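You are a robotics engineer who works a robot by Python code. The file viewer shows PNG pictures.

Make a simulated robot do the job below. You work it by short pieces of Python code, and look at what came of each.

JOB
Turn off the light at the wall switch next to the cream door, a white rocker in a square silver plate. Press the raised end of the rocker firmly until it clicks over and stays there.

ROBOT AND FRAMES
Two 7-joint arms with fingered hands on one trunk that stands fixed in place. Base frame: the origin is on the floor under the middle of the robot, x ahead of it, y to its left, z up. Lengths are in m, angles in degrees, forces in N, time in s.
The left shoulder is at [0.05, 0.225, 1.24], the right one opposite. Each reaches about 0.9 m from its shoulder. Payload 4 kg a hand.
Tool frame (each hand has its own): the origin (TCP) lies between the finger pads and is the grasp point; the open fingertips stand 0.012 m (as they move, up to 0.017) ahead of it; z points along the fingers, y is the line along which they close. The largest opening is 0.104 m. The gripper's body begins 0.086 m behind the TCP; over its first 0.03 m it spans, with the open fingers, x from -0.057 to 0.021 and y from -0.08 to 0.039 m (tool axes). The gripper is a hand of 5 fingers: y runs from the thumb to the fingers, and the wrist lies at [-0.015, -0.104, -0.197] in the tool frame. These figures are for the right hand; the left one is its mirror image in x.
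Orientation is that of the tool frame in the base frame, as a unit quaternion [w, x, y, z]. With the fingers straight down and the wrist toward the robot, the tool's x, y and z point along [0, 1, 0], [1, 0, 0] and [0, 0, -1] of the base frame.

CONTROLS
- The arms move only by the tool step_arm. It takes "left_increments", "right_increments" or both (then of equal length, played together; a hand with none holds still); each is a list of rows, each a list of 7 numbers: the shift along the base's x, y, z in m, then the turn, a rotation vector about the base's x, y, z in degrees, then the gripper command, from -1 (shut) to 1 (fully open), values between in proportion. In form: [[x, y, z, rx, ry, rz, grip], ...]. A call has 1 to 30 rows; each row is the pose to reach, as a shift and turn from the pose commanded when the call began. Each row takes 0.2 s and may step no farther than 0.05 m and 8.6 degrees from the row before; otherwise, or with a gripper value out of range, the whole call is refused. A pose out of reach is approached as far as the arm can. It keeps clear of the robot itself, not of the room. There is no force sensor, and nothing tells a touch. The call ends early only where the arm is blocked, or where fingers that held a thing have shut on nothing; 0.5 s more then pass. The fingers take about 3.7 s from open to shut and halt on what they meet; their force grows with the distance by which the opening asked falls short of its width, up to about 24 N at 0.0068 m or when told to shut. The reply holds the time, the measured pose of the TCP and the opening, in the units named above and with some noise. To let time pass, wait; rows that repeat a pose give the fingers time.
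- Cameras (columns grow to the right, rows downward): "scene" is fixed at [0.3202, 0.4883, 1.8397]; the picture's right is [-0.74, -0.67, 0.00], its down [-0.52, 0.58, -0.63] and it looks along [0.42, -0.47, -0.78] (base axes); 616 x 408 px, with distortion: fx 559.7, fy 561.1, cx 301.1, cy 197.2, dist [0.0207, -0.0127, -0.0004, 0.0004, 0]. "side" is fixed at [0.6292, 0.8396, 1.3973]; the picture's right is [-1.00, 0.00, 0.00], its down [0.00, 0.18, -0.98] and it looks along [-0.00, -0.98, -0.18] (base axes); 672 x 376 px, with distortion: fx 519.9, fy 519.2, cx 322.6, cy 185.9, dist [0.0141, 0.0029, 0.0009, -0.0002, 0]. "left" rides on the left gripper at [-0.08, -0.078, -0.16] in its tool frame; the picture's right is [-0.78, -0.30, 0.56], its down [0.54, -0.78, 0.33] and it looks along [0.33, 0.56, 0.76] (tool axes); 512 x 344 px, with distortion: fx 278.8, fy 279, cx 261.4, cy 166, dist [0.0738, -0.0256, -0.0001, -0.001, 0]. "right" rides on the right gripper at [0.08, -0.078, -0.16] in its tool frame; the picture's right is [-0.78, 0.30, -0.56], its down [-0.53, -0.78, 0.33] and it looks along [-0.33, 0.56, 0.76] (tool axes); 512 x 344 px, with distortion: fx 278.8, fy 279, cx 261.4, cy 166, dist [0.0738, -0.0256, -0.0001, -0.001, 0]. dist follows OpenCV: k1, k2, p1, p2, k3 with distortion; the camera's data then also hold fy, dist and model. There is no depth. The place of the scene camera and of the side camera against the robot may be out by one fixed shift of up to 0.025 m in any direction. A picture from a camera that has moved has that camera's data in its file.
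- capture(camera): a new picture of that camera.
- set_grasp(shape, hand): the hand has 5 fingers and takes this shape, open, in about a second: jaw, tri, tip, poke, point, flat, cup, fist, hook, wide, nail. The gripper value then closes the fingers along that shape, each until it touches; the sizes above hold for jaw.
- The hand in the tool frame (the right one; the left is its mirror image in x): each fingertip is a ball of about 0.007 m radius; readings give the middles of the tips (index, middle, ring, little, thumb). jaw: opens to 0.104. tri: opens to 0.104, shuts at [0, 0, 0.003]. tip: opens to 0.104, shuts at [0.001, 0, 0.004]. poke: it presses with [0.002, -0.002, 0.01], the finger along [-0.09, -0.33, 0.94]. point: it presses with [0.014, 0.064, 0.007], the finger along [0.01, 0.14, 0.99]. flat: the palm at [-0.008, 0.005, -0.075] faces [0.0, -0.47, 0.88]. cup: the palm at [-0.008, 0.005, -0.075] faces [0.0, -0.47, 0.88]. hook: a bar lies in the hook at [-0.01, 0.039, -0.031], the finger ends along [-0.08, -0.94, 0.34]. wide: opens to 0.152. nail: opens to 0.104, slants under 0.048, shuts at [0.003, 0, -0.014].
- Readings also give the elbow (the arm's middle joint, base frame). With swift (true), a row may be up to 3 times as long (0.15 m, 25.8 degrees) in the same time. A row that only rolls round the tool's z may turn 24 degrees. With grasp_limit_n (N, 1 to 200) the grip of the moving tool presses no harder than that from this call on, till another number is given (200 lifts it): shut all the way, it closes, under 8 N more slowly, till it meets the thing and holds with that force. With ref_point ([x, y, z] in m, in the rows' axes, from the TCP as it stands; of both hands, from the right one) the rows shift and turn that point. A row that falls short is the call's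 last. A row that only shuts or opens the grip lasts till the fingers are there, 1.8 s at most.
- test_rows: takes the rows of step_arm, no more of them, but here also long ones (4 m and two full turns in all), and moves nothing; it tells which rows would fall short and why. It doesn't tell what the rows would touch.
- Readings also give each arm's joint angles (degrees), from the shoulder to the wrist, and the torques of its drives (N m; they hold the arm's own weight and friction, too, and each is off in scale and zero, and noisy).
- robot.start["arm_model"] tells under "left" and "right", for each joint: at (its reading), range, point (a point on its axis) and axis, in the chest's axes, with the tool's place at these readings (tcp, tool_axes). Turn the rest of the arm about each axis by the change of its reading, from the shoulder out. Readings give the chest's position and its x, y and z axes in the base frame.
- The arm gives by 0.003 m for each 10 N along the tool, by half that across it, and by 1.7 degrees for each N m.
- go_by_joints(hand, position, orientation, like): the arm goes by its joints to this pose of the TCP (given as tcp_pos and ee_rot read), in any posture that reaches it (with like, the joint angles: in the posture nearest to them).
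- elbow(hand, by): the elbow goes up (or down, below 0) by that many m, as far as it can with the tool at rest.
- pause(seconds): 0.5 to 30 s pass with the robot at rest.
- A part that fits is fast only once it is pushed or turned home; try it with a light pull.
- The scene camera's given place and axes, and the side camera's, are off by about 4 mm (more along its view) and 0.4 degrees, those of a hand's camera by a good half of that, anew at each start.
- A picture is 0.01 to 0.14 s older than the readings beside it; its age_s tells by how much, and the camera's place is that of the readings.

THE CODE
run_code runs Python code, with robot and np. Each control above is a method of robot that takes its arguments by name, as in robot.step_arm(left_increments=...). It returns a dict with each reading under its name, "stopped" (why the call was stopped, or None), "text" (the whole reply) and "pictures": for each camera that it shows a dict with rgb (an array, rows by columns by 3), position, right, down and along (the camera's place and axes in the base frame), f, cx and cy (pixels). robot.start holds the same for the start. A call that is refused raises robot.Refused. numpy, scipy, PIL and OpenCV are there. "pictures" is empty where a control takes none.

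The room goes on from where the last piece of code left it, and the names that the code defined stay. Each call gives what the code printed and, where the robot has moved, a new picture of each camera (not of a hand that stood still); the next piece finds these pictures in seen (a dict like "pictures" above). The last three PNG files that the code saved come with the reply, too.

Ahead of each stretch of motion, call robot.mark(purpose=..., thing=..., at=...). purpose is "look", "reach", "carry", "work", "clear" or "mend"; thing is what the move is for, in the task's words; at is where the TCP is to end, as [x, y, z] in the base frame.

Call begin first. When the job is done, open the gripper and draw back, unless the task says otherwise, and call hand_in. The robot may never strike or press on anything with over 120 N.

Request:
begin()

```text
The code runs in /workdir/runs/start0.
time_s: 0.0
left_tcp_pos: [0.4178, 0.3709, 1.2575]
left_ee_rot: [0.0, 0.57, 0.822, 0.0]
left_width: 0.1035
left_shape: jaw
left_fingertips: [[-0.0062, 0.0585, 0.0028], [0.0114, 0.0588, 0.0044], [0.0282, 0.0598, -0.0002], [0.0436, 0.0572, -0.0189], [0.0005, -0.0586, 0.0022]]
left_joint angles: [0.2, 110.2, 30.7, 122.5, 92.0, -84.6, 60.3]
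left_joint torques: [6.43, 11.26, 5.71, -4.05, -0.82, 0.4, 0.04]
left_elbow: [0.0681, 0.5484, 1.3709]
right_tcp_pos: [0.498, 0.0003, 1.2784]
right_ee_rot: [0.0, 0.571, 0.821, 0.0]
right_width: 0.104
right_shape: jaw
right_fingertips: [[0.0058, 0.0577, 0.0025], [-0.0114, 0.0597, 0.004], [-0.0286, 0.0589, -0.0004], [-0.0426, 0.0569, -0.0193], [0.0006, -0.0591, 0.002]]
right_joint angles: [108.4, 24.4, -71.5, 101.6, 80.4, -92.3, 57.0]
right_joint torques: [16.2, 0.7, 6.74, -1.28, -0.59, 0.43, 0.04]
right_elbow: [0.3561, -0.357, 1.3498]
chest position: [-0.0, -0.0, 1.2391]
chest axes: [[1.0, 0.0, 0.0], [0.0, 1.0, 0.0], [0.0, 0.0, 1.0]]
at 0 s; pictures: scene, right, left, side
```

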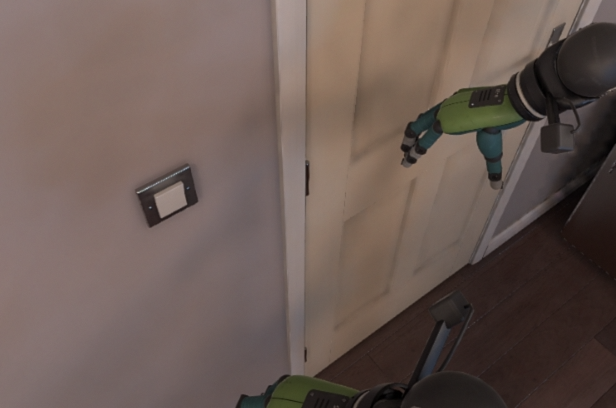

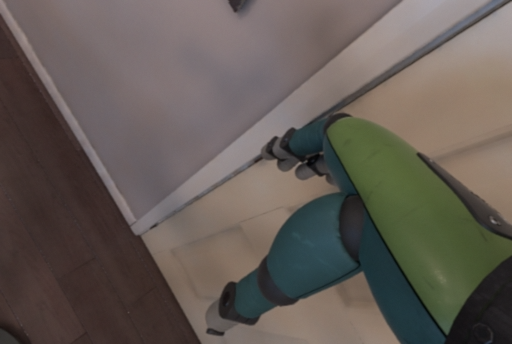

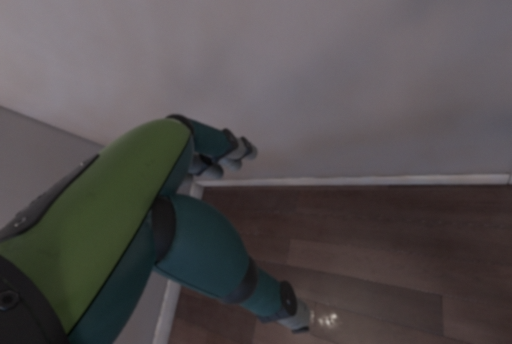

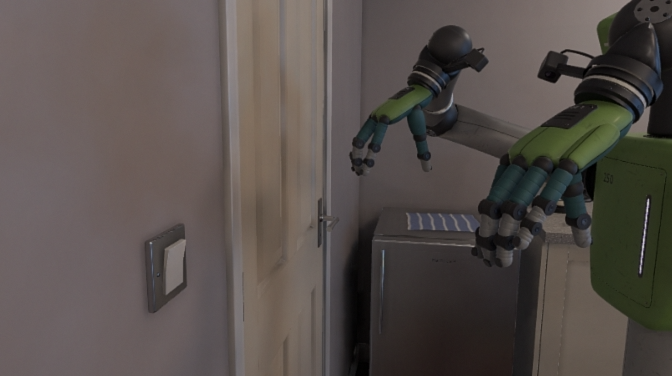

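```python
import cv2
from PIL import Image
P=robot.start['pictures']
for k,v in P.items():
    print(k,{a:b for a,b in v.items() if a!='rgb'})
print(robot.start['arm_model'])
def crop(p,box,s,name):
    im=Image.fromarray(np.asarray(p['rgb']).astype(np.uint8)).crop(box)
    im=im.resize((im.width*s,im.height*s),Image.BICUBIC); im.save(name)
crop(P['scene'],(125,150,215,240),10,'a.png')
crop(P['side'],(125,215,215,325),9,'b.png')
```

```text
scene {'position': array([0.3202, 0.4883, 1.8397]), 'right': array([-0.7424, -0.6699,  0.    ]), 'down': array([-0.5205,  0.5768, -0.6296]), 'along': array([ 0.4218, -0.4674, -0.7769]), 'f': 559.7, 'cx': 301.1, 'cy': 197.2, 'fy': 561.1, 'dist': array([ 0.0207, -0.0127, -0.0004,  0.0004,  0.    ]), 'model': 'radial', 'age_s': 0.116}
right {'position': array([0.398 , 0.0491, 1.438 ]), 'right': array([ 0.5478, -0.6243,  0.557 ]), 'down': array([-0.5413, -0.7721, -0.3329]), 'along': array([ 0.6379, -0.1191, -0.7609]), 'f': 278.8, 'cx': 261.4, 'cy': 166.0, 'fy': 279.0, 'dist': array([ 0.0738, -0.0256, -0.0001, -0.001 ,  0.    ]), 'model': 'radial', 'age_s': 0.098}
left {'position': array([0.3731, 0.2674, 1.4181]), 'right': array([-0.0056, -0.8308, -0.5565]), 'down': array([-0.915 ,  0.2287, -0.3323]), 'along': array([ 0.4034,  0.5073, -0.7615]), 'f': 278.8, 'cx': 261.4, 'cy': 166.0, 'fy': 279.0, 'dist': array([ 0.0738, -0.0256, -0.0001, -0.001 ,  0.    ]), 'model': 'radial', 'age_s': 0.115}
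side {'position': array([0.6292, 0.8396, 1.3973]), 'right': array([-1.    ,  0.0043,  0.    ]), 'down': array([ 8.000e-04,  1.752e-01, -9.845e-01]), 'along': array([-0.0043, -0.9845, -0.1753]), 'f': 519.9, 'cx': 322.6, 'cy': 185.9, 'fy': 519.2, 'dist': array([ 0.0141,  0.0029,  0.0009, -0.0002,  0.    ]), 'model': 'radial', 'age_s': 0.102}
{'left': {'at': [0.24, 110.24, 30.71, 122.49, 91.98, -84.58, 60.35], 'range': [[-66.0, 170.0], [-23.0, 147.0], [-147.0, 147.0], [2.0, 144.0], [-164.0, 164.0], [-115.0, 115.0], [-172.0, 172.0]], 'point': [[0.05, 0.155, 0.0], [0.05, 0.225, 0.0], [0.0499, 0.3235, 0.0363], [0.0667, 0.5499, 0.1307], [0.1523, 0.4948, 0.1651], [0.3149, 0.3483, 0.2148], [0.3459, 0.3598, 0.1709]], 'axis': [[0.0, -1.0, 0.0], [1.0, 0.0, 0.0041], [0.0014, -0.9383, -0.3459], [0.5141, 0.2974, -0.8046], [-0.7242, 0.653, -0.2214], [-0.4771, -0.7064, -0.5229], [-0.5641, -0.2102, 0.7985]], 'slides': [False, False, False, False, False, False, False], 'tcp': [0.418, 0.3707, 0.0176], 'tool_axes': [[-0.3497, 0.9369, -0.0004], [0.9369, 0.3497, 0.0002], [0.0003, -0.0003, -1.0]]}, 'right': {'at': [108.4, 24.43, -71.48, 101.57, 80.43, -92.26, 57.04], 'range': [[-66.0, 170.0], [-23.0, 147.0], [-147.0, 147.0], [2.0, 144.0], [-164.0, 164.0], [-115.0, 115.0], [-172.0, 172.0]], 'point': [[0.05, -0.155, 0.0], [0.05, -0.225, 0.0], [0.1407, -0.2684, 0.0302], [0.3578, -0.3525, 0.1091], [0.3856, -0.2591, 0.1543], [0.4065, -0.0507, 0.2349], [0.4375, -0.0391, 0.191]], 'axis': [[0.0, -1.0, 0.0], [0.3157, 0.0, -0.9489], [0.8639, -0.4137, 0.2874], [-0.424, -0.2892, 0.8582], [0.0931, 0.9287, 0.359], [0.8178, -0.277, 0.5045], [0.5638, 0.2098, -0.7988]], 'slides': [False, False, False, False, False, False, False], 'tcp': [0.4991, -0.0002, 0.0376], 'tool_axes': [[-0.348, 0.9375, 0.0005], [0.9375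, 0.348, -0.0003], [-0.0005, 0.0004, -1.0]]}}
at 0 s; pictures: a.png, b.png
```

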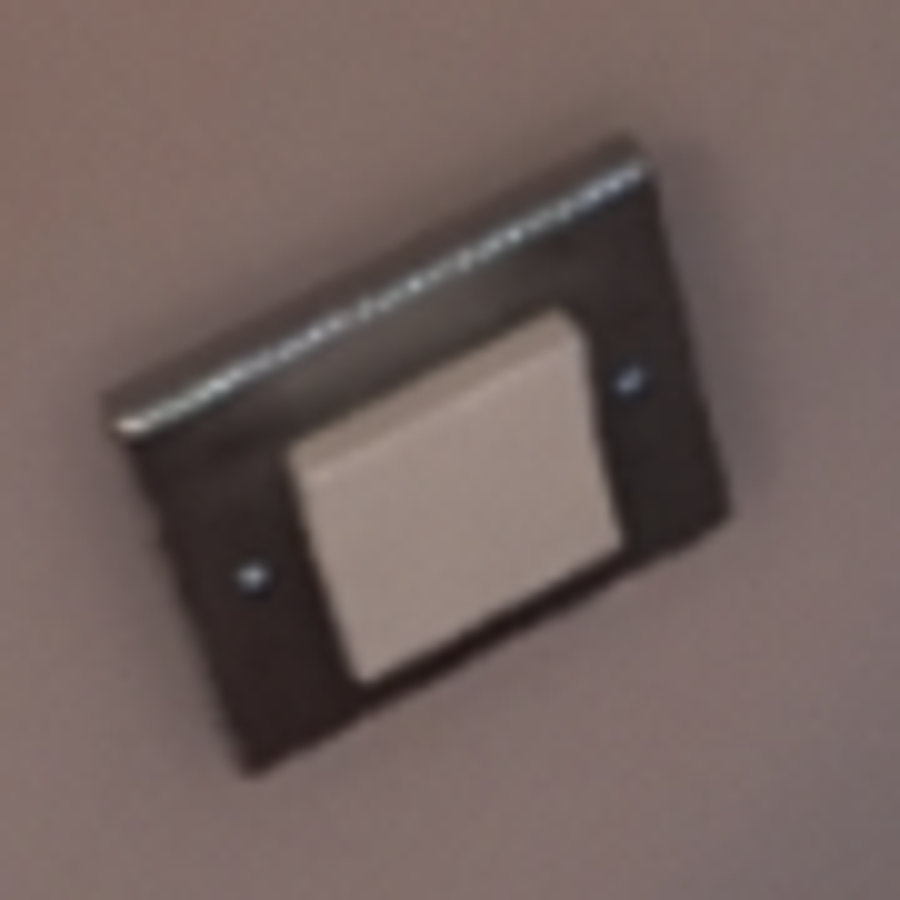

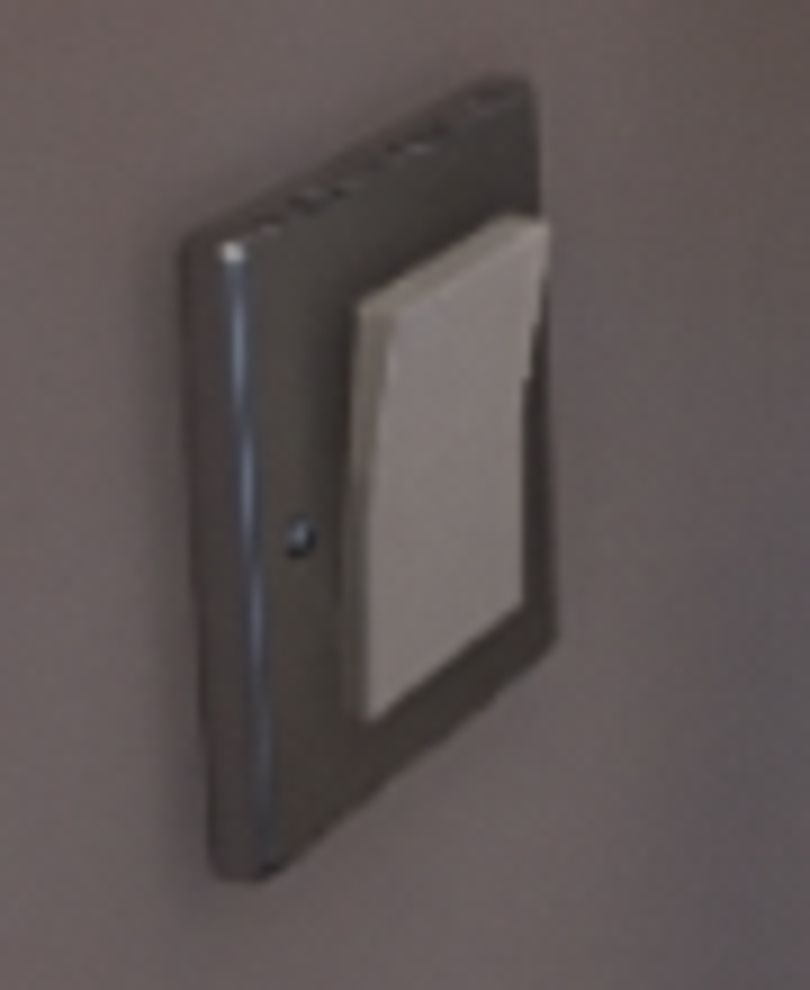

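```python
from scipy.spatial.transform import Rotation as Rot
def KD(p): return np.array([[p['f'],0,p['cx']],[0,p['fy'],p['cy']],[0,0,1.]]),np.array(p['dist'],float)
def RC(p): return np.array([p['right'],p['down'],p['along']],float)
def ray(p,uv):
    K,D=KD(p); n=cv2.undistortPoints(np.array([[uv]],float),K,D)[0,0]
    d=RC(p).T@np.array([n[0],n[1],1]); return np.array(p['position'],float),d/np.linalg.norm(d)
def proj(p,X):
    K,D=KD(p); X=np.atleast_2d(X); c=(X-p['position'])@RC(p).T
    return cv2.projectPoints(c,np.zeros(3),np.zeros(3),K,D)[0][:,0]
def tri(rs):
    A=np.zeros((3,3));b=np.zeros(3)
    for o,d in rs:
        M=np.eye(3)-np.outer(d,d);A+=M;b+=M@o
    X=np.linalg.solve(A,b)
    return X,[np.linalg.norm(np.cross(X-o,d)) for o,d in rs]
def un(px,box,s): return (box[0]+(px[0]+.5)/s-.5, box[1]+(px[1]+.5)/s-.5)
pairs={'rTL':((310,482),(392,318)),'rTR':((580,338),(549,226)),'rBL':((362,684),(368,720)),'rBR':((623,543),(522,603)),'screwL':((253,576),(300,535)),'pTL':((128,428),(232,252)),'pBL':((250,778),(272,878)),'pBR':((732,515),(558,645)),'pTR':((648,165),(530,85))}
pts={}
for k,(a,b) in pairs.items():
    X,e=tri([ray(P['scene'],un(a,(125,150),10)),ray(P['side'],un(b,(125,215),9))]); pts[k]=X
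    print(k,X.round(4),np.round(e,4))
def Rq(q): return Rot.from_quat([q[1],q[2],q[3],q[0]])
S=robot.start
print(S.keys())
tips={}
for h in ['left','right']:
    tips[h]=Rq(S[h+'_ee_rot']).apply(np.array(S[h+'_fingertips']))+S[h+'_tcp_pos']
def ov(p,box,s,name,X):
    im=Image.fromarray(np.asarray(p['rgb']).astype(np.uint8)).crop(box)
    im=np.array(im.resize((im.width*s,im.height*s),Image.BICUBIC))
    im=np.clip(255*(im/255.)**0.7,0,255).astype(np.uint8)
    if X is not None:
      for u in proj(p,X):
        cv2.circle(im,(int((u[0]+.5-box[0])*s),int((u[1]+.5-box[1])*s)),4,(255,0,0),-1)
    Image.fromarray(im).save(name)
al=np.vstack([tips['left'],tips['right']])
ov(P['scene'],(385,100,525,205),8,'a.png',al)
ov(P['side'],(335,110,450,190),9,'b.png',al)
ov(P['side'],(460,180,605,280),8,'c.png',al)
```

```text
rTL [0.8081 0.2548 1.2188] [0.002 0.002]
rTR [0.7993 0.2119 1.2191] [0.0026 0.0026]
rBL [0.8146 0.2536 1.1636] [0.0023 0.0023]
rBR [0.8061 0.2096 1.1634] [0.0025 0.0025]
screwL [0.82   0.2618 1.1924] [0.0029 0.0029]
pTL [0.8231 0.271  1.2327] [0.0024 0.0024]
pBL [0.8228 0.2716 1.1498] [0.0028 0.0028]
pBR [0.8073 0.1888 1.1494] [0.0029 0.0029]
pTR [0.8066 0.19   1.2334] [0.0022 0.0022]
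dict_keys(['stopped', 'text', 'time_s', 'left_tcp_pos', 'left_ee_rot', 'left_width', 'left_shape', 'left_fingertips', 'left_joint angles', 'left_joint torques', 'left_elbow', 'right_tcp_pos', 'right_ee_rot', 'right_width', 'right_shape', 'right_fingertips', 'right_joint angles', 'right_joint torques', 'right_elbow', 'chest position', 'chest axes', 'pictures', 'arm_model'])
at 0 s; pictures: a.png, b.png, c.png
```

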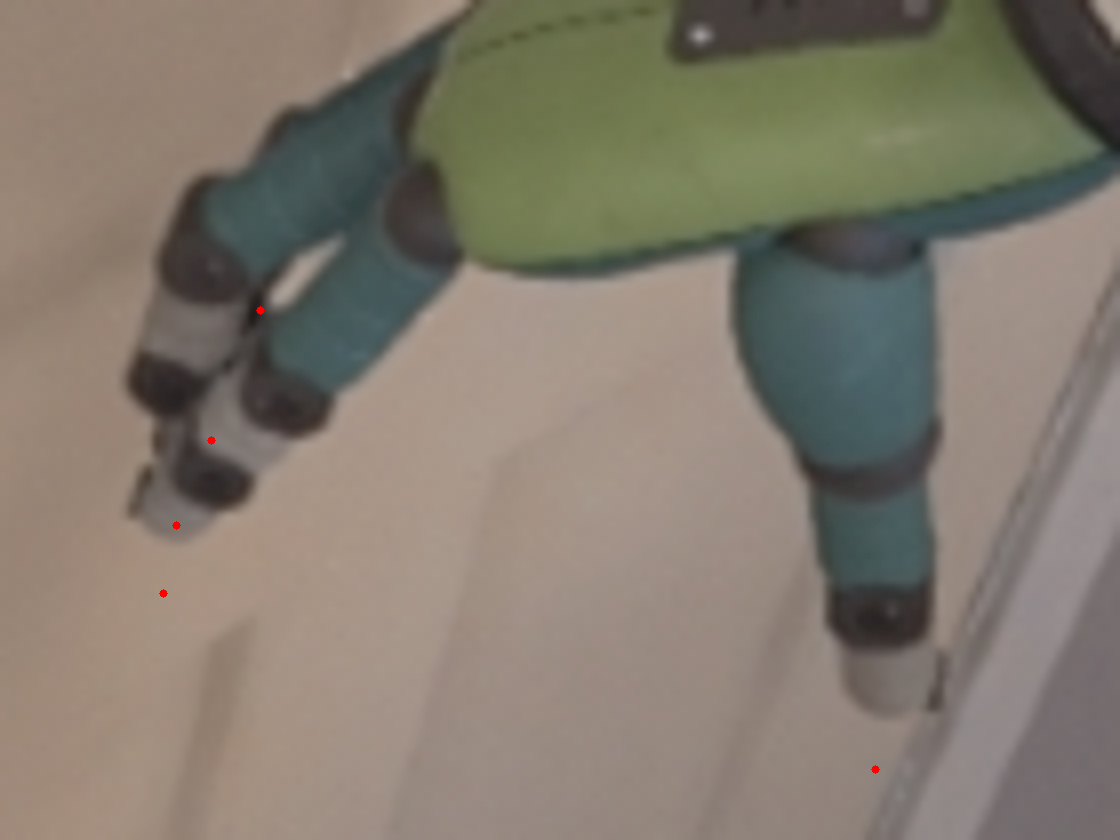

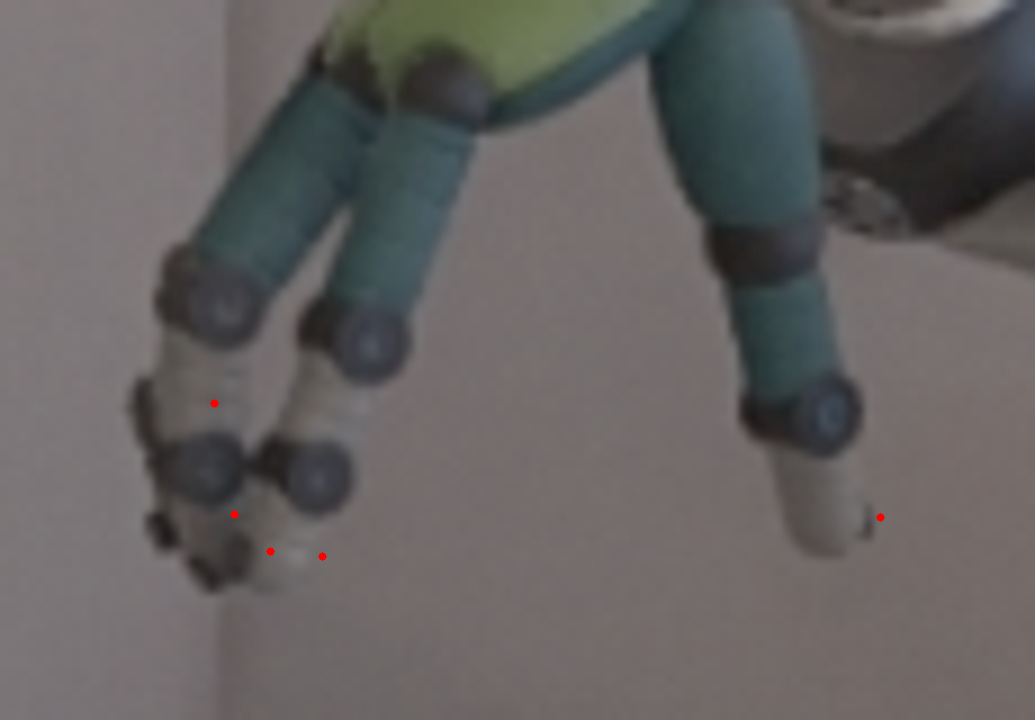

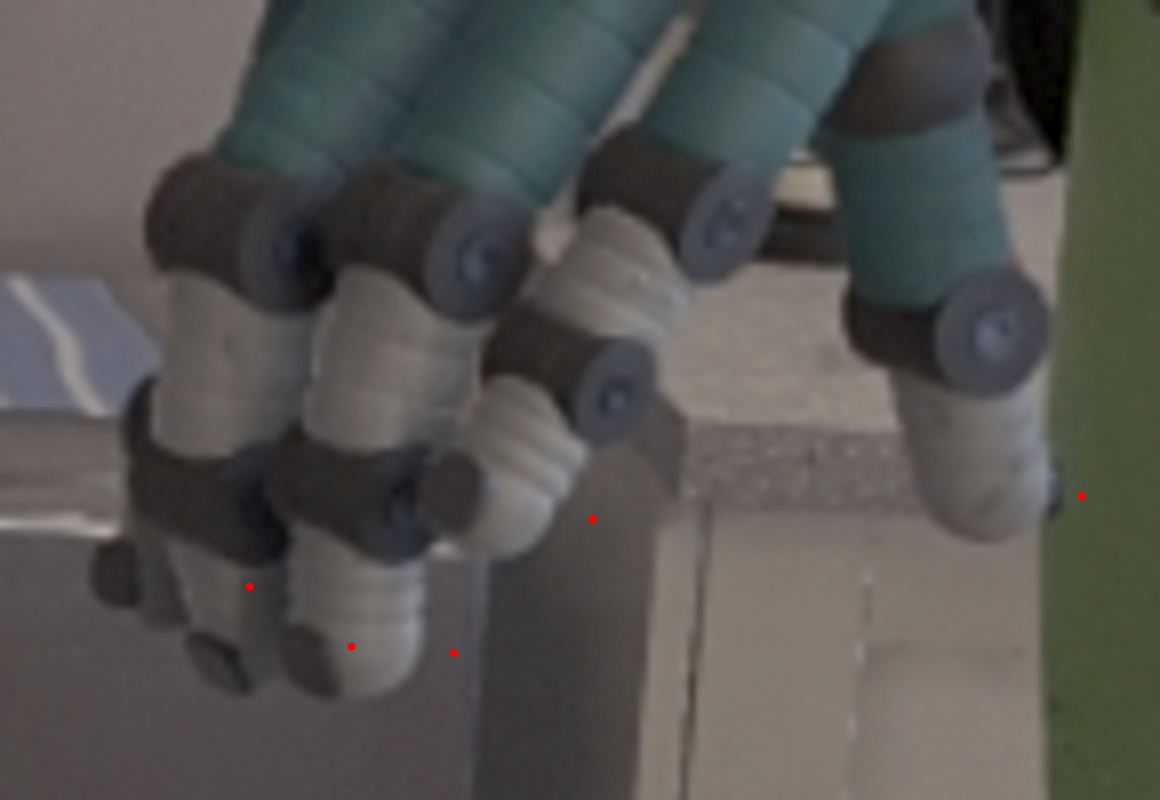

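```python
from scipy.optimize import least_squares
obs=[('scene',tips['right'][4],un((888,678),(385,100),8)),('scene',tips['right'][0],un((178,503),(385,100),8)),
('side',tips['right'][4],un((826,520),(335,110),9)),('side',tips['right'][0],un((268,558),(335,110),9)),
('side',tips['left'][4],un((985,478),(460,180),8)),('side',tips['left'][2],un((355,640),(460,180),8)),('side',tips['left'][3],un((497,503),(460,180),8))]
def adj(p,t,r):
    q=dict(p); R=Rot.from_rotvec(r)
    q['position']=np.array(p['position'])+t
    for k in ['right','down','along']: q[k]=R.apply(np.array(p[k],float))
    return q
def cams(x,PP=P): return {'scene':adj(PP['scene'],x[:3]+x[3:6],x[6:9]),'side':adj(PP['side'],x[:3]+x[9:12],x[12:15])}
def res(x):
    C=cams(x); r=[]
    for c,X,u in obs: r+=list((proj(C[c],X)[0]-u)/0.7)
    for k,(a,b) in pairs.items():
        X,e=tri([ray(C['scene'],un(a,(125,150),10)),ray(C['side'],un(b,(125,215),9))])
        r+=list((proj(C['scene'],X)[0]-un(a,(125,150),10))/0.7)
    r+=list(x[:3]/0.015)+list(x[3:6]/0.003)+list(x[6:9]/0.005)+list(x[9:12]/0.003)+list(x[12:15]/0.005)
    return np.array(r)
f=least_squares(res,np.zeros(15),x_scale=0.01,diff_step=None); xc=f.x; print(xc.round(4),f.fun.round(1))
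C=cams(xc)
for k,(a,b) in pairs.items():
    X,e=tri([ray(C['scene'],un(a,(125,150),10)),ray(C['side'],un(b,(125,215),9))]); pts[k]=X
    print(k,X.round(4),np.round(e,4))
ov(P['right'],(205,0,275,35),14,'a.png',np.array(list(pts.values())))
def floor(p,uv,z=0):
    o,d=ray(p,uv); return o+d*(z-o[2])/d[2]
print([floor(P['left'],u).round(3) for u in [(210,187),(350,186),(505,184)]])
print([floor(P['right'],u).round(3) for u in [(0,14),(130,228)]])
print([floor(C['scene'],u).round(3) for u in [(312,376),(468,264)]])
```

```text
[-0.0059  0.0086 -0.0017 -0.0002  0.0013 -0.0022  0.0042  0.0031  0.0018
 -0.0001 -0.0009  0.0021 -0.0018 -0.0022 -0.0033] [-0.2 -0.1  0.   0.2 -0.2 -0.2  0.5  0.1  0.2  0.7  0.8 -0.7 -1.   0.
 -0.3 -0.3  0.1  0.2 -0.2 -0.2 -0.  -0.   0.3  0.3  0.1  0.1  0.1  0.2
  0.2  0.2 -0.1 -0.1 -0.4  0.6 -0.1 -0.1  0.4 -0.7  0.8  0.6  0.4 -0.
 -0.3  0.7 -0.4 -0.4 -0.7]
rTL [0.7958 0.2714 1.2222] [0.0004 0.0004]
rTR [0.787  0.2291 1.2225] [0.0002 0.0002]
rBL [0.802  0.2704 1.168 ] [0.0002 0.0002]
rBR [0.7936 0.2271 1.1678] [0. 0.]
screwL [0.8074 0.2784 1.1964] [0.0004 0.0004]
pTL [0.8106 0.2873 1.2359] [0.0001 0.0001]
pBL [0.81   0.2882 1.1545] [0.0002 0.0002]
pBR [0.7946 0.2066 1.1541] [0.0004 0.0004]
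pTR [0.7941 0.2076 1.2367] [0.0001 0.0001]
[array([1.069, 1.671, 0.   ]), array([0.87 , 0.653, 0.   ]), array([0.76 , 0.065, 0.   ])]
[array([0.969, 1.159, 0.   ]), array([0.749, 0.051, 0.   ])]
[array([ 0.763, -0.05 ,  0.   ]), array([ 0.609, -0.779,  0.   ])]
at 0 s; pictures: a.png
```

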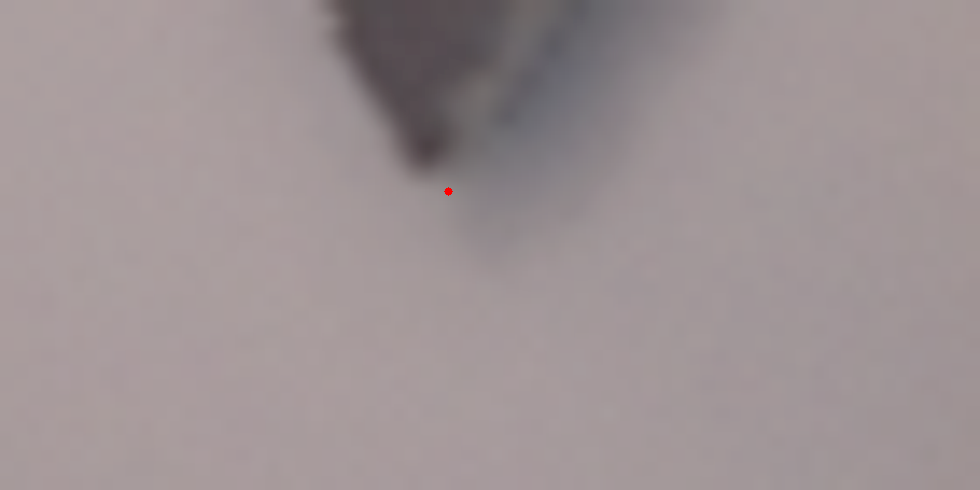

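```python
a=np.radians(11.1)
n=np.array([np.cos(a),-np.sin(a),0]); w=np.array([np.sin(a),np.cos(a),0]); up=np.array([0,0,1.])
press=np.array([0.793,0.250,1.213])
def goalR(tilt,roll=0):
    t=np.radians(tilt); z=n*np.cos(t)-up*np.sin(t); y=up*np.cos(t)+n*np.sin(t); x=np.cross(y,z)
    return Rot.from_rotvec(n*np.radians(roll))*Rot.from_matrix(np.array([x,y,z]).T)
p0=np.array(S['left_tcp_pos']); R0=Rq(S['left_ee_rot'])
def path(p0,R0,p1,R1,N,g=1):
    rv=(R1*R0.inv()).as_rotvec(degrees=True); rows=[]
    for i in range(1,N+1):
        s=i/N; s=s*s*(3-2*s)
        rows.append([*map(float,(p1-p0)*s),*map(float,rv*s),g])
    return rows
tipT=np.array([-0.014,0.063,0.0])
for tilt,roll in [(18,0),(18,20),(25,0)]:
    R1=goalR(tilt,roll); p1=press-n*(0.007+0.04)-R1.apply(tipT)
    rows=path(p0,R0,p1,R1,16)
    print(tilt,roll,p1,np.round(rows[-1],3)); print(robot.test_rows(left_increments=rows)['text'])
    rows.append(list(np.array(rows[-1])+np.r_[n*0.049,0,0,0,0]));print(robot.test_rows(left_increments=rows)['text'])
```

```text
18 0 [0.73047068 0.27653466 1.15308344] [  0.313  -0.094  -0.104   5.981 -72.572 -27.308   1.   ]
every row is in reach
left fingertips at the last pose, as now bent (base frame): [[0.75, 0.266, 1.207], [0.754, 0.283, 1.208], [0.754, 0.3, 1.21], [0.739, 0.319, 1.213], [0.715, 0.279, 1.096]]
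left hand would fall short: row 17 (row 17: joint 1, 2 at its end (1 is at the shoulder); short by 0.008 m and 0.0 degrees; another posture of the arm reaches the last pose)
left fingertips at the last pose, as now bent (base frame): [[0.798, 0.257, 1.207], [0.803, 0.273, 1.208], [0.802, 0.291, 1.21], [0.787, 0.309, 1.213], [0.763, 0.27, 1.096]]
18 20 [0.73425342 0.29581546 1.16148513] [  0.316  -0.075  -0.096  23.584 -71.091 -39.646   1.   ]
every row is in reach
left fingertips at the last pose, as now bent (base frame): [[0.75, 0.268, 1.21], [0.754, 0.283, 1.217], [0.754, 0.299, 1.225], [0.738, 0.315, 1.233], [0.722, 0.318, 1.108]]
every row is in reach
left fingertips at the last pose, as now bent (base frame): [[0.798, 0.258, 1.21], [0.802, 0.274, 1.217], [0.802, 0.289, 1.225], [0.786, 0.306, 1.233], [0.77, 0.308, 1.108]]
25 0 [0.72344768 0.27791252 1.15590261] [  0.306  -0.093  -0.102   5.401 -65.534 -28.124   1.   ]
every row is in reach
left fingertips at the last pose, as now bent (base frame): [[0.749, 0.267, 1.207], [0.754, 0.283, 1.208], [0.754, 0.3, 1.21], [0.739, 0.319, 1.216], [0.701, 0.282, 1.102]]
every row is in reach
left fingertips at the last pose, as now bent (base frame): [[0.797, 0.257, 1.207], [0.802, 0.274, 1.208], [0.802, 0.291, 1.21], [0.787, 0.309, 1.216], [0.749, 0.273, 1.102]]
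at 0 s; pictures: scene, side
```

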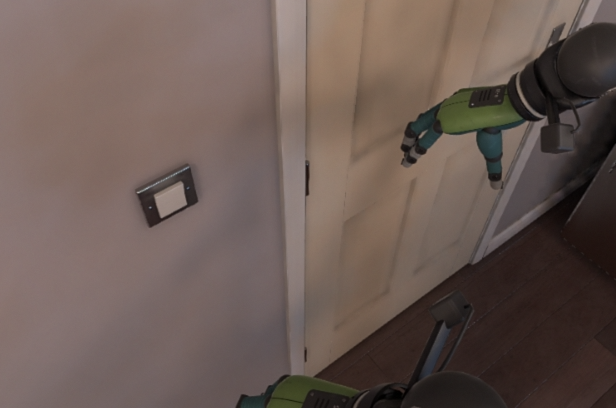

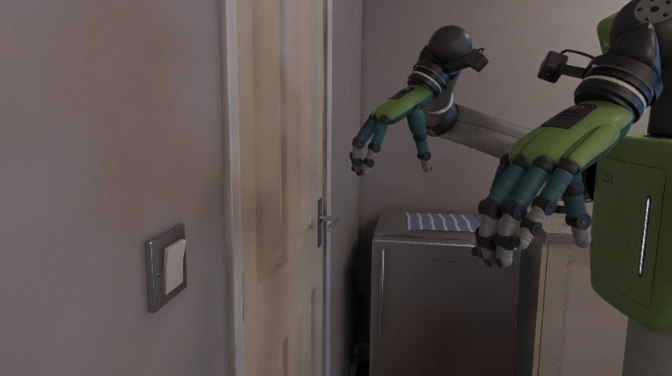

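```python
for tilt,roll in [(18,20),(18,35),(22,20),(22,30),(25,15),(25,30),(20,45),(30,0)]:
    R1=goalR(tilt,roll); p1=press-n*(0.007+0.04)-R1.apply(tipT)
    rows=path(p0,R0,p1,R1,17); last=np.array(rows[-1])
    for i in range(1,11): rows.append(list(last+np.r_[n*0.01*i,0,0,0,0]))
    print(tilt,roll,np.linalg.norm(last[3:6]).round(),robot.test_rows(left_increments=rows)['text'].split('\n')[0][:150])
```

```text
18 20 85.0 left hand would fall short: row 23, 24, 25, 26, 27 (row 23: joint 1, 2 at its end (1 is at the shoulder); short by 0.003 m and 0.0 degrees; another po
18 35 92.0 left hand would fall short: row 25, 26, 27 (row 25: joint 1, 2 at its end (1 is at the shoulder); short by 0.01 m and 0.0 degrees; another posture of 
22 20 81.0 left hand would fall short: row 25, 26, 27 (row 25: joint 1, 2 at its end (1 is at the shoulder); short by 0.006 m and 0.0 degrees; another posture of
22 30 86.0 left hand would fall short: row 26, 27 (row 26: joint 1, 2 at its end (1 is at the shoulder); short by 0.008 m and 0.0 degrees; another posture of the
25 15 76.0 left hand would fall short: row 26, 27 (row 26: joint 1, 2 at its end (1 is at the shoulder); short by 0.007 m and 0.0 degrees; another posture of the
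25 30 84.0 left hand would fall short: row 27 (row 27: joint 1, 2 at its end (1 is at the shoulder); short by 0.006 m and 0.0 degrees; another posture of the arm
20 45 96.0 left hand would fall short: row 26, 27 (row 26: joint 1, 2 at its end (1 is at the shoulder); short by 0.003 m and 0.0 degrees; another posture of the
30 0 67.0 left hand would fall short: row 27 (row 27: joint 1, 2 at its end (1 is at the shoulder); short by 0.005 m and 0.0 degrees; another posture of the arm
at 0 s; pictures: scene, side
```

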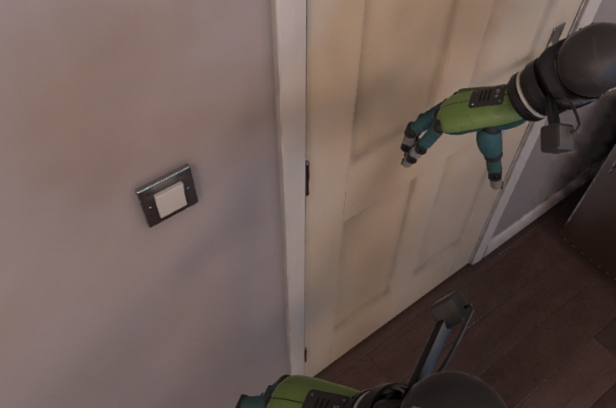

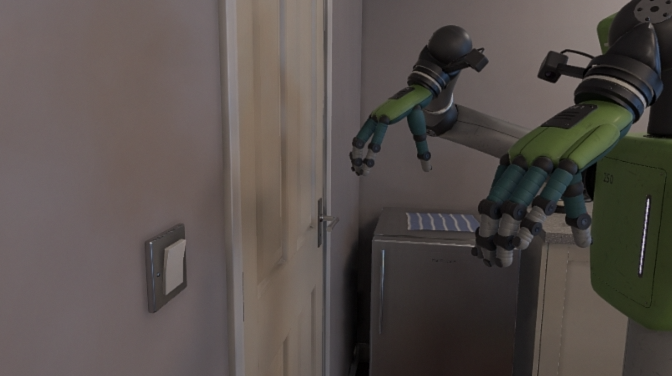

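```python
R1=goalR(25,15); p1=press-n*(0.007+0.035)-R1.apply(tipT)
robot.mark(purpose="reach",thing="raised end of the white rocker of the wall switch",at=[float(v) for v in p1])
r=robot.set_grasp(shape="point",hand="left"); print(r['text'])
ft=np.array(r['left_fingertips'])
assert np.linalg.norm(ft[0]-tipT)<0.01
r=robot.step_arm(left_increments=path(p0,R0,p1,R1,15)); print(r['text'])
Q=r['pictures']; CQ=cams(xc,Q)
def tipw(r): return Rq(r['left_ee_rot']).apply(np.array(r['left_fingertips'][0]))+r['left_tcp_pos']
t=tipw(r); print(t,(press-t)@n,(press-t)@w,(press-t)@up)
X=np.vstack([t,press,*pts.values()])
ov(CQ['scene'],(120,150,240,270),8,'a.png',X)
ov(CQ['side'],(125,205,275,325),7,'b.png',X)
ov(Q['left'],(0,0,512,344),2,'c.png',X)
```

```text
time_s: 1.6
left_tcp_pos: [0.4177, 0.3709, 1.2575]
left_ee_rot: [0.0, 0.57, 0.822, 0.0]
left_width: 0.0
left_shape: point
left_fingertips: [[-0.0142, 0.0659, -0.0016], [0.009, -0.0076, -0.0554], [0.025, -0.0106, -0.0611], [0.0381, -0.0103, -0.0621], [-0.0177, 0.0336, -0.0282]]
left_joint angles: [0.2, 110.2, 30.7, 122.5, 92.0, -84.6, 60.4]
left_joint torques: [6.76, 11.39, 6.05, -4.32, -0.83, 0.43, 0.0]
left_elbow: [0.0681, 0.5484, 1.3709]
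right_tcp_pos: [0.498, 0.0003, 1.2784]
right_ee_rot: [0.0, 0.571, 0.821, 0.0]
right_width: 0.104
right_shape: jaw
right_fingertips: [[0.0058, 0.0577, 0.0025], [-0.0114, 0.0597, 0.004], [-0.0286, 0.0589, -0.0004], [-0.0426, 0.0569, -0.0193], [0.0006, -0.0591, 0.002]]
right_joint angles: [108.4, 24.4, -71.5, 101.6, 80.4, -92.3, 57.0]
right_joint torques: [16.49, 0.6, 6.81, -1.34, -0.61, 0.42, 0.04]
right_elbow: [0.3561, -0.357, 1.3498]
chest position: [-0.0, -0.0, 1.2391]
chest axes: [[1.0, 0.0, 0.0], [0.0, 1.0, 0.0], [0.0, 0.0, 1.0]]
time_s: 5.1
left_tcp_pos: [0.7309, 0.2899, 1.163]
left_ee_rot: [0.339, 0.692, 0.477, 0.422]
left_width: 0.0
left_shape: point
left_fingertips: [[-0.0135, 0.0641, -0.0002], [0.0092, -0.0066, -0.0579], [0.0248, -0.0105, -0.0626], [0.037, -0.0101, -0.0666], [-0.0182, 0.031, -0.0271]]
left_joint angles: [-66.4, 128.1, 41.4, 95.1, -49.6, -45.2, 141.2]
left_joint torques: [16.96, 3.05, 6.94, -1.96, -0.31, -1.02, -0.01]
left_elbow: [0.2646, 0.4905, 1.3146]
right_tcp_pos: [0.498, 0.0004, 1.2785]
right_ee_rot: [0.0, 0.571, 0.821, 0.0]
right_width: 0.104
right_shape: jaw
right_fingertips: [[0.0058, 0.0577, 0.0025], [-0.0114, 0.0597, 0.004], [-0.0286, 0.0589, -0.0004], [-0.0426, 0.0569, -0.0193], [0.0006, -0.0591, 0.002]]
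right_joint angles: [108.4, 24.4, -71.5, 101.6, 80.4, -92.3, 57.0]
right_joint torques: [15.96, 1.03, 6.71, -1.04, -0.58, 0.43, 0.02]
right_elbow: [0.3585, -0.3541, 1.3494]
left joints allow a turn about the tool's z of: [90.0, -70.0]
chest position: [-0.0, -0.0, 1.2391]
chest axes: [[1.0, 0.0, 0.0], [0.0, 1.0, 0.0], [0.0, 0.0, 1.0]]
Traceback (most recent call last):
  File "code6", line 8, in <module>
    Q=r['pictures']; CQ=cams(xc,Q)
                        ~~~~^^^^^^
  File "code3", line 11, in cams
    def cams(x,PP=P): return {'scene':adj(PP['scene'],x[:3]+x[3:6],x[6:9]),'side':adj(PP['side'],x[:3]+x[9:12],x[12:15])}
                                          ~~^^^^^^^^^
KeyError: 'scene'
at 5 s; pictures: scene, left, side
```

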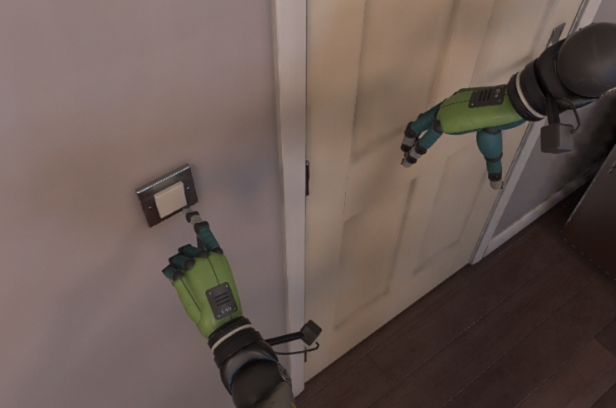

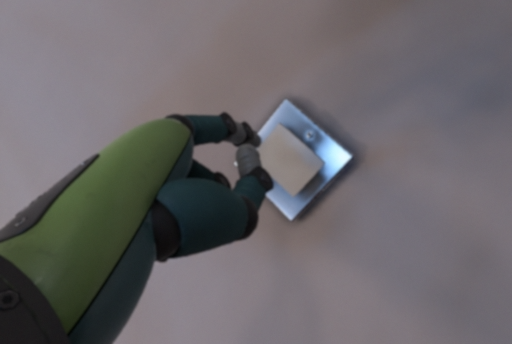

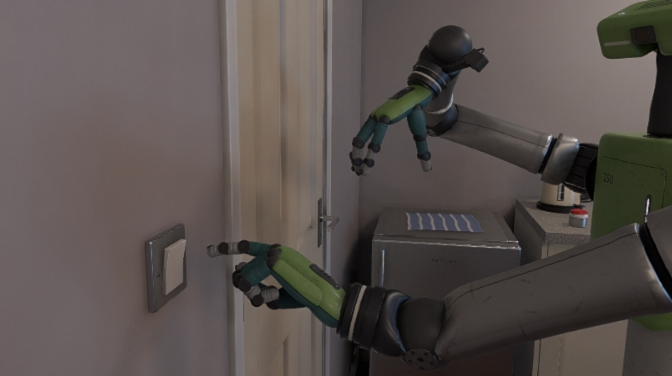

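```python
Q=dict(seen); CQ=cams(xc,Q)
def tipw(r): return Rq(r['left_ee_rot']).apply(np.array(r['left_fingertips'][0]))+r['left_tcp_pos']
t=tipw(r); print(t,(press-t)@n,(press-t)@w,(press-t)@up)
X=np.vstack([t,press,*pts.values()])
ov(CQ['scene'],(120,150,240,270),8,'a.png',X)
ov(CQ['side'],(125,205,275,325),7,'b.png',X)
ov(Q['left'],(215,85,365,235),7,'c.png',X)
```

```text
[0.75216772 0.25695933 1.21547567] 0.04140823750473498 0.001031969191627225 -0.0024756733553599197
at 5 s; pictures: a.png, b.png, c.png
```

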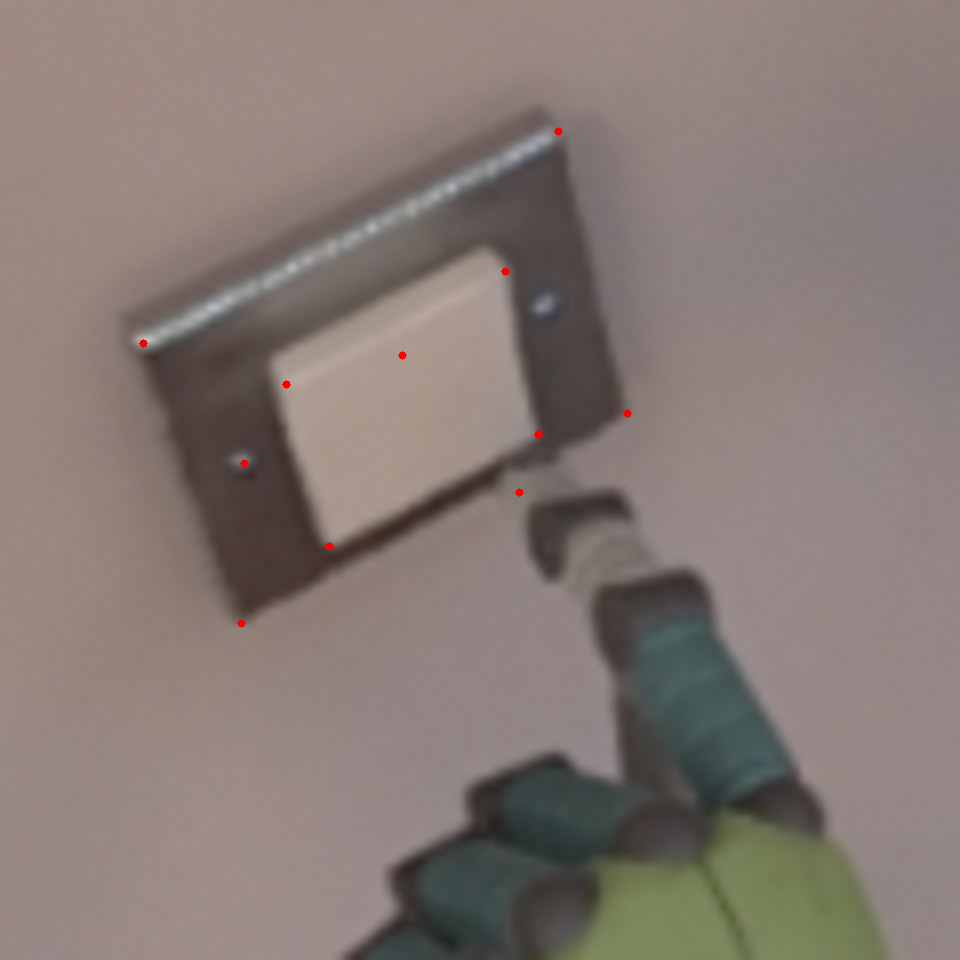

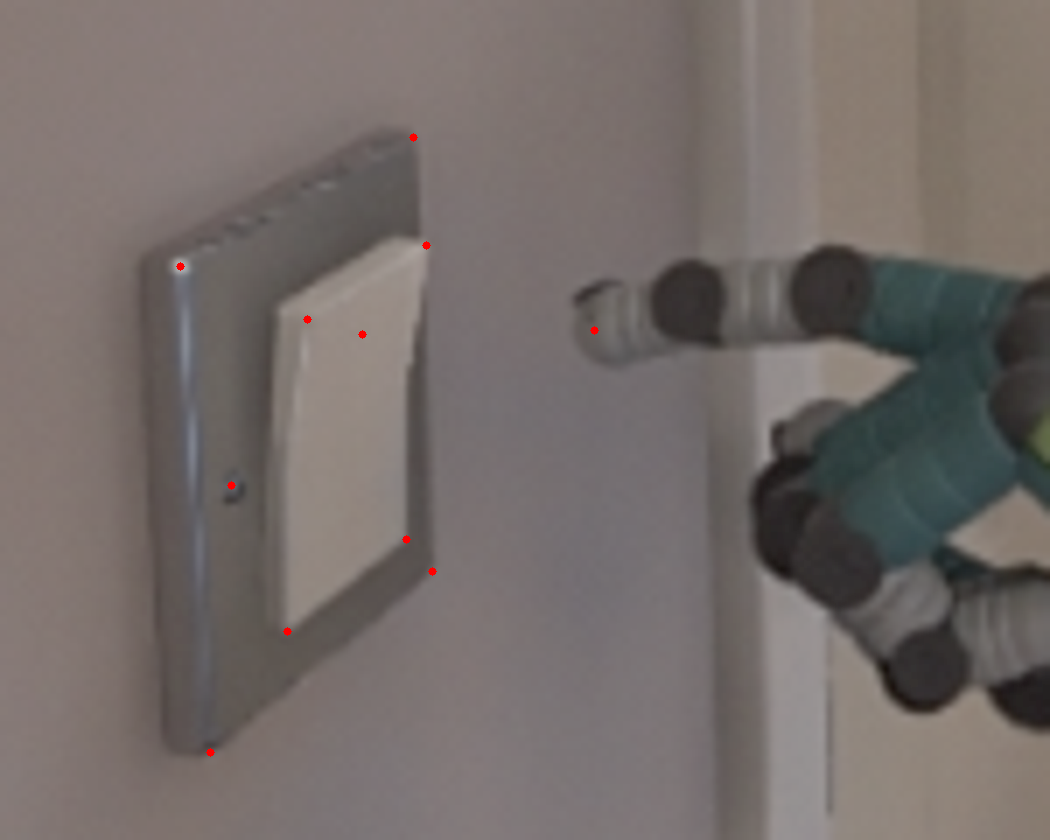

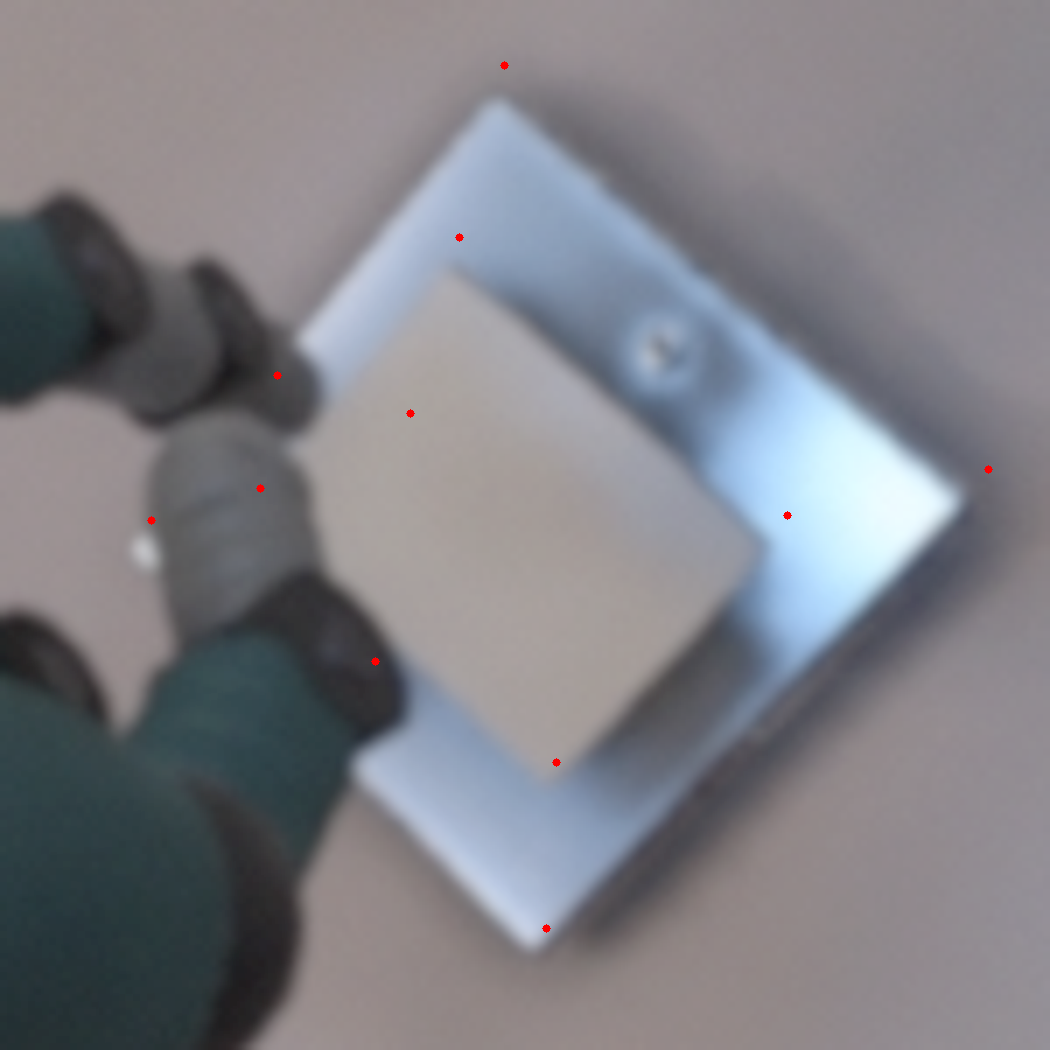

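```python
side=w*0.003-up*0.0015
ds=[0.006,0.016,0.026,0.032,0.036,0.039,0.041,0.043,0.0445]
rows=[[*map(float,n*d+side*min(1,d/0.026)),0,0,0,1] for d in ds]
tt=robot.test_rows(left_increments=rows)['text']; print(tt)
assert 'every row is in reach' in tt
p2=p1+np.array(rows[-1][:3])
robot.mark(purpose="work",thing="raised end of the white rocker of the wall switch",at=[float(v) for v in p2])
r2=robot.step_arm(left_increments=rows); print(r2['text'],r2['stopped']); print(p2,tipw(r2),(p2-r2['left_tcp_pos'])@n)
Z={c:robot.capture(camera=c)['pictures'][c] for c in ['scene','side','left']}
ov(Z['scene'],(120,150,240,270),8,'a.png',None)
ov(Z['side'],(125,205,275,325),7,'b.png',None)
ov(Z['left'],(190,70,360,240),6,'c.png',None)
```

```text
every row is in reach
left fingertips at the last pose, as now bent (base frame): [[0.796, 0.252, 1.212], [0.722, 0.3, 1.18], [0.719, 0.316, 1.184], [0.718, 0.328, 1.188], [0.759, 0.26, 1.194]]
time_s: 7.3
left_tcp_pos: [0.7737, 0.2846, 1.1607]
left_ee_rot: [0.346, 0.69, 0.473, 0.425]
left_width: 0.0
left_shape: point
left_fingertips: [[-0.0147, 0.0619, -0.0001], [0.0092, -0.0066, -0.0579], [0.0248, -0.0105, -0.0626], [0.037, -0.0101, -0.0666], [-0.0182, 0.031, -0.0271]]
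left_joint angles: [-66.5, 137.7, 35.0, 84.6, -50.1, -47.7, 152.2]
left_joint torques: [18.41, 5.15, 7.49, -5.39, 0.04, -0.85, 0.06]
left_elbow: [0.3036, 0.4517, 1.3303]
right_tcp_pos: [0.4977, -0.0002, 1.2772]
right_ee_rot: [0.0, 0.571, 0.821, 0.0]
right_width: 0.104
right_shape: jaw
right_fingertips: [[0.0058, 0.0577, 0.0025], [-0.0114, 0.0597, 0.004], [-0.0286, 0.0589, -0.0004], [-0.0426, 0.0569, -0.0193], [0.0006, -0.0591, 0.002]]
right_joint angles: [108.4, 24.5, -71.5, 101.6, 80.4, -92.3, 57.0]
right_joint torques: [16.27, 1.23, 6.87, -1.24, -0.65, 0.4, 0.1]
right_elbow: [0.361, -0.3509, 1.3479]
left joints allow a turn about the tool's z of: [60.0, -50.0]
chest position: [-0.0006, 0.0017, 1.2399]
chest axes: [[1.0, 0.0002, 0.0007], [-0.0002, 1.0, -0.0001], [-0.0007, 0.0001, 1.0]] None
[0.77535246 0.28535988 1.15997162] [0.79299066 0.25130262 1.21136424] 0.0014752579671825274
at 7 s; pictures: scene, left, side, a.png, b.png, c.png
```

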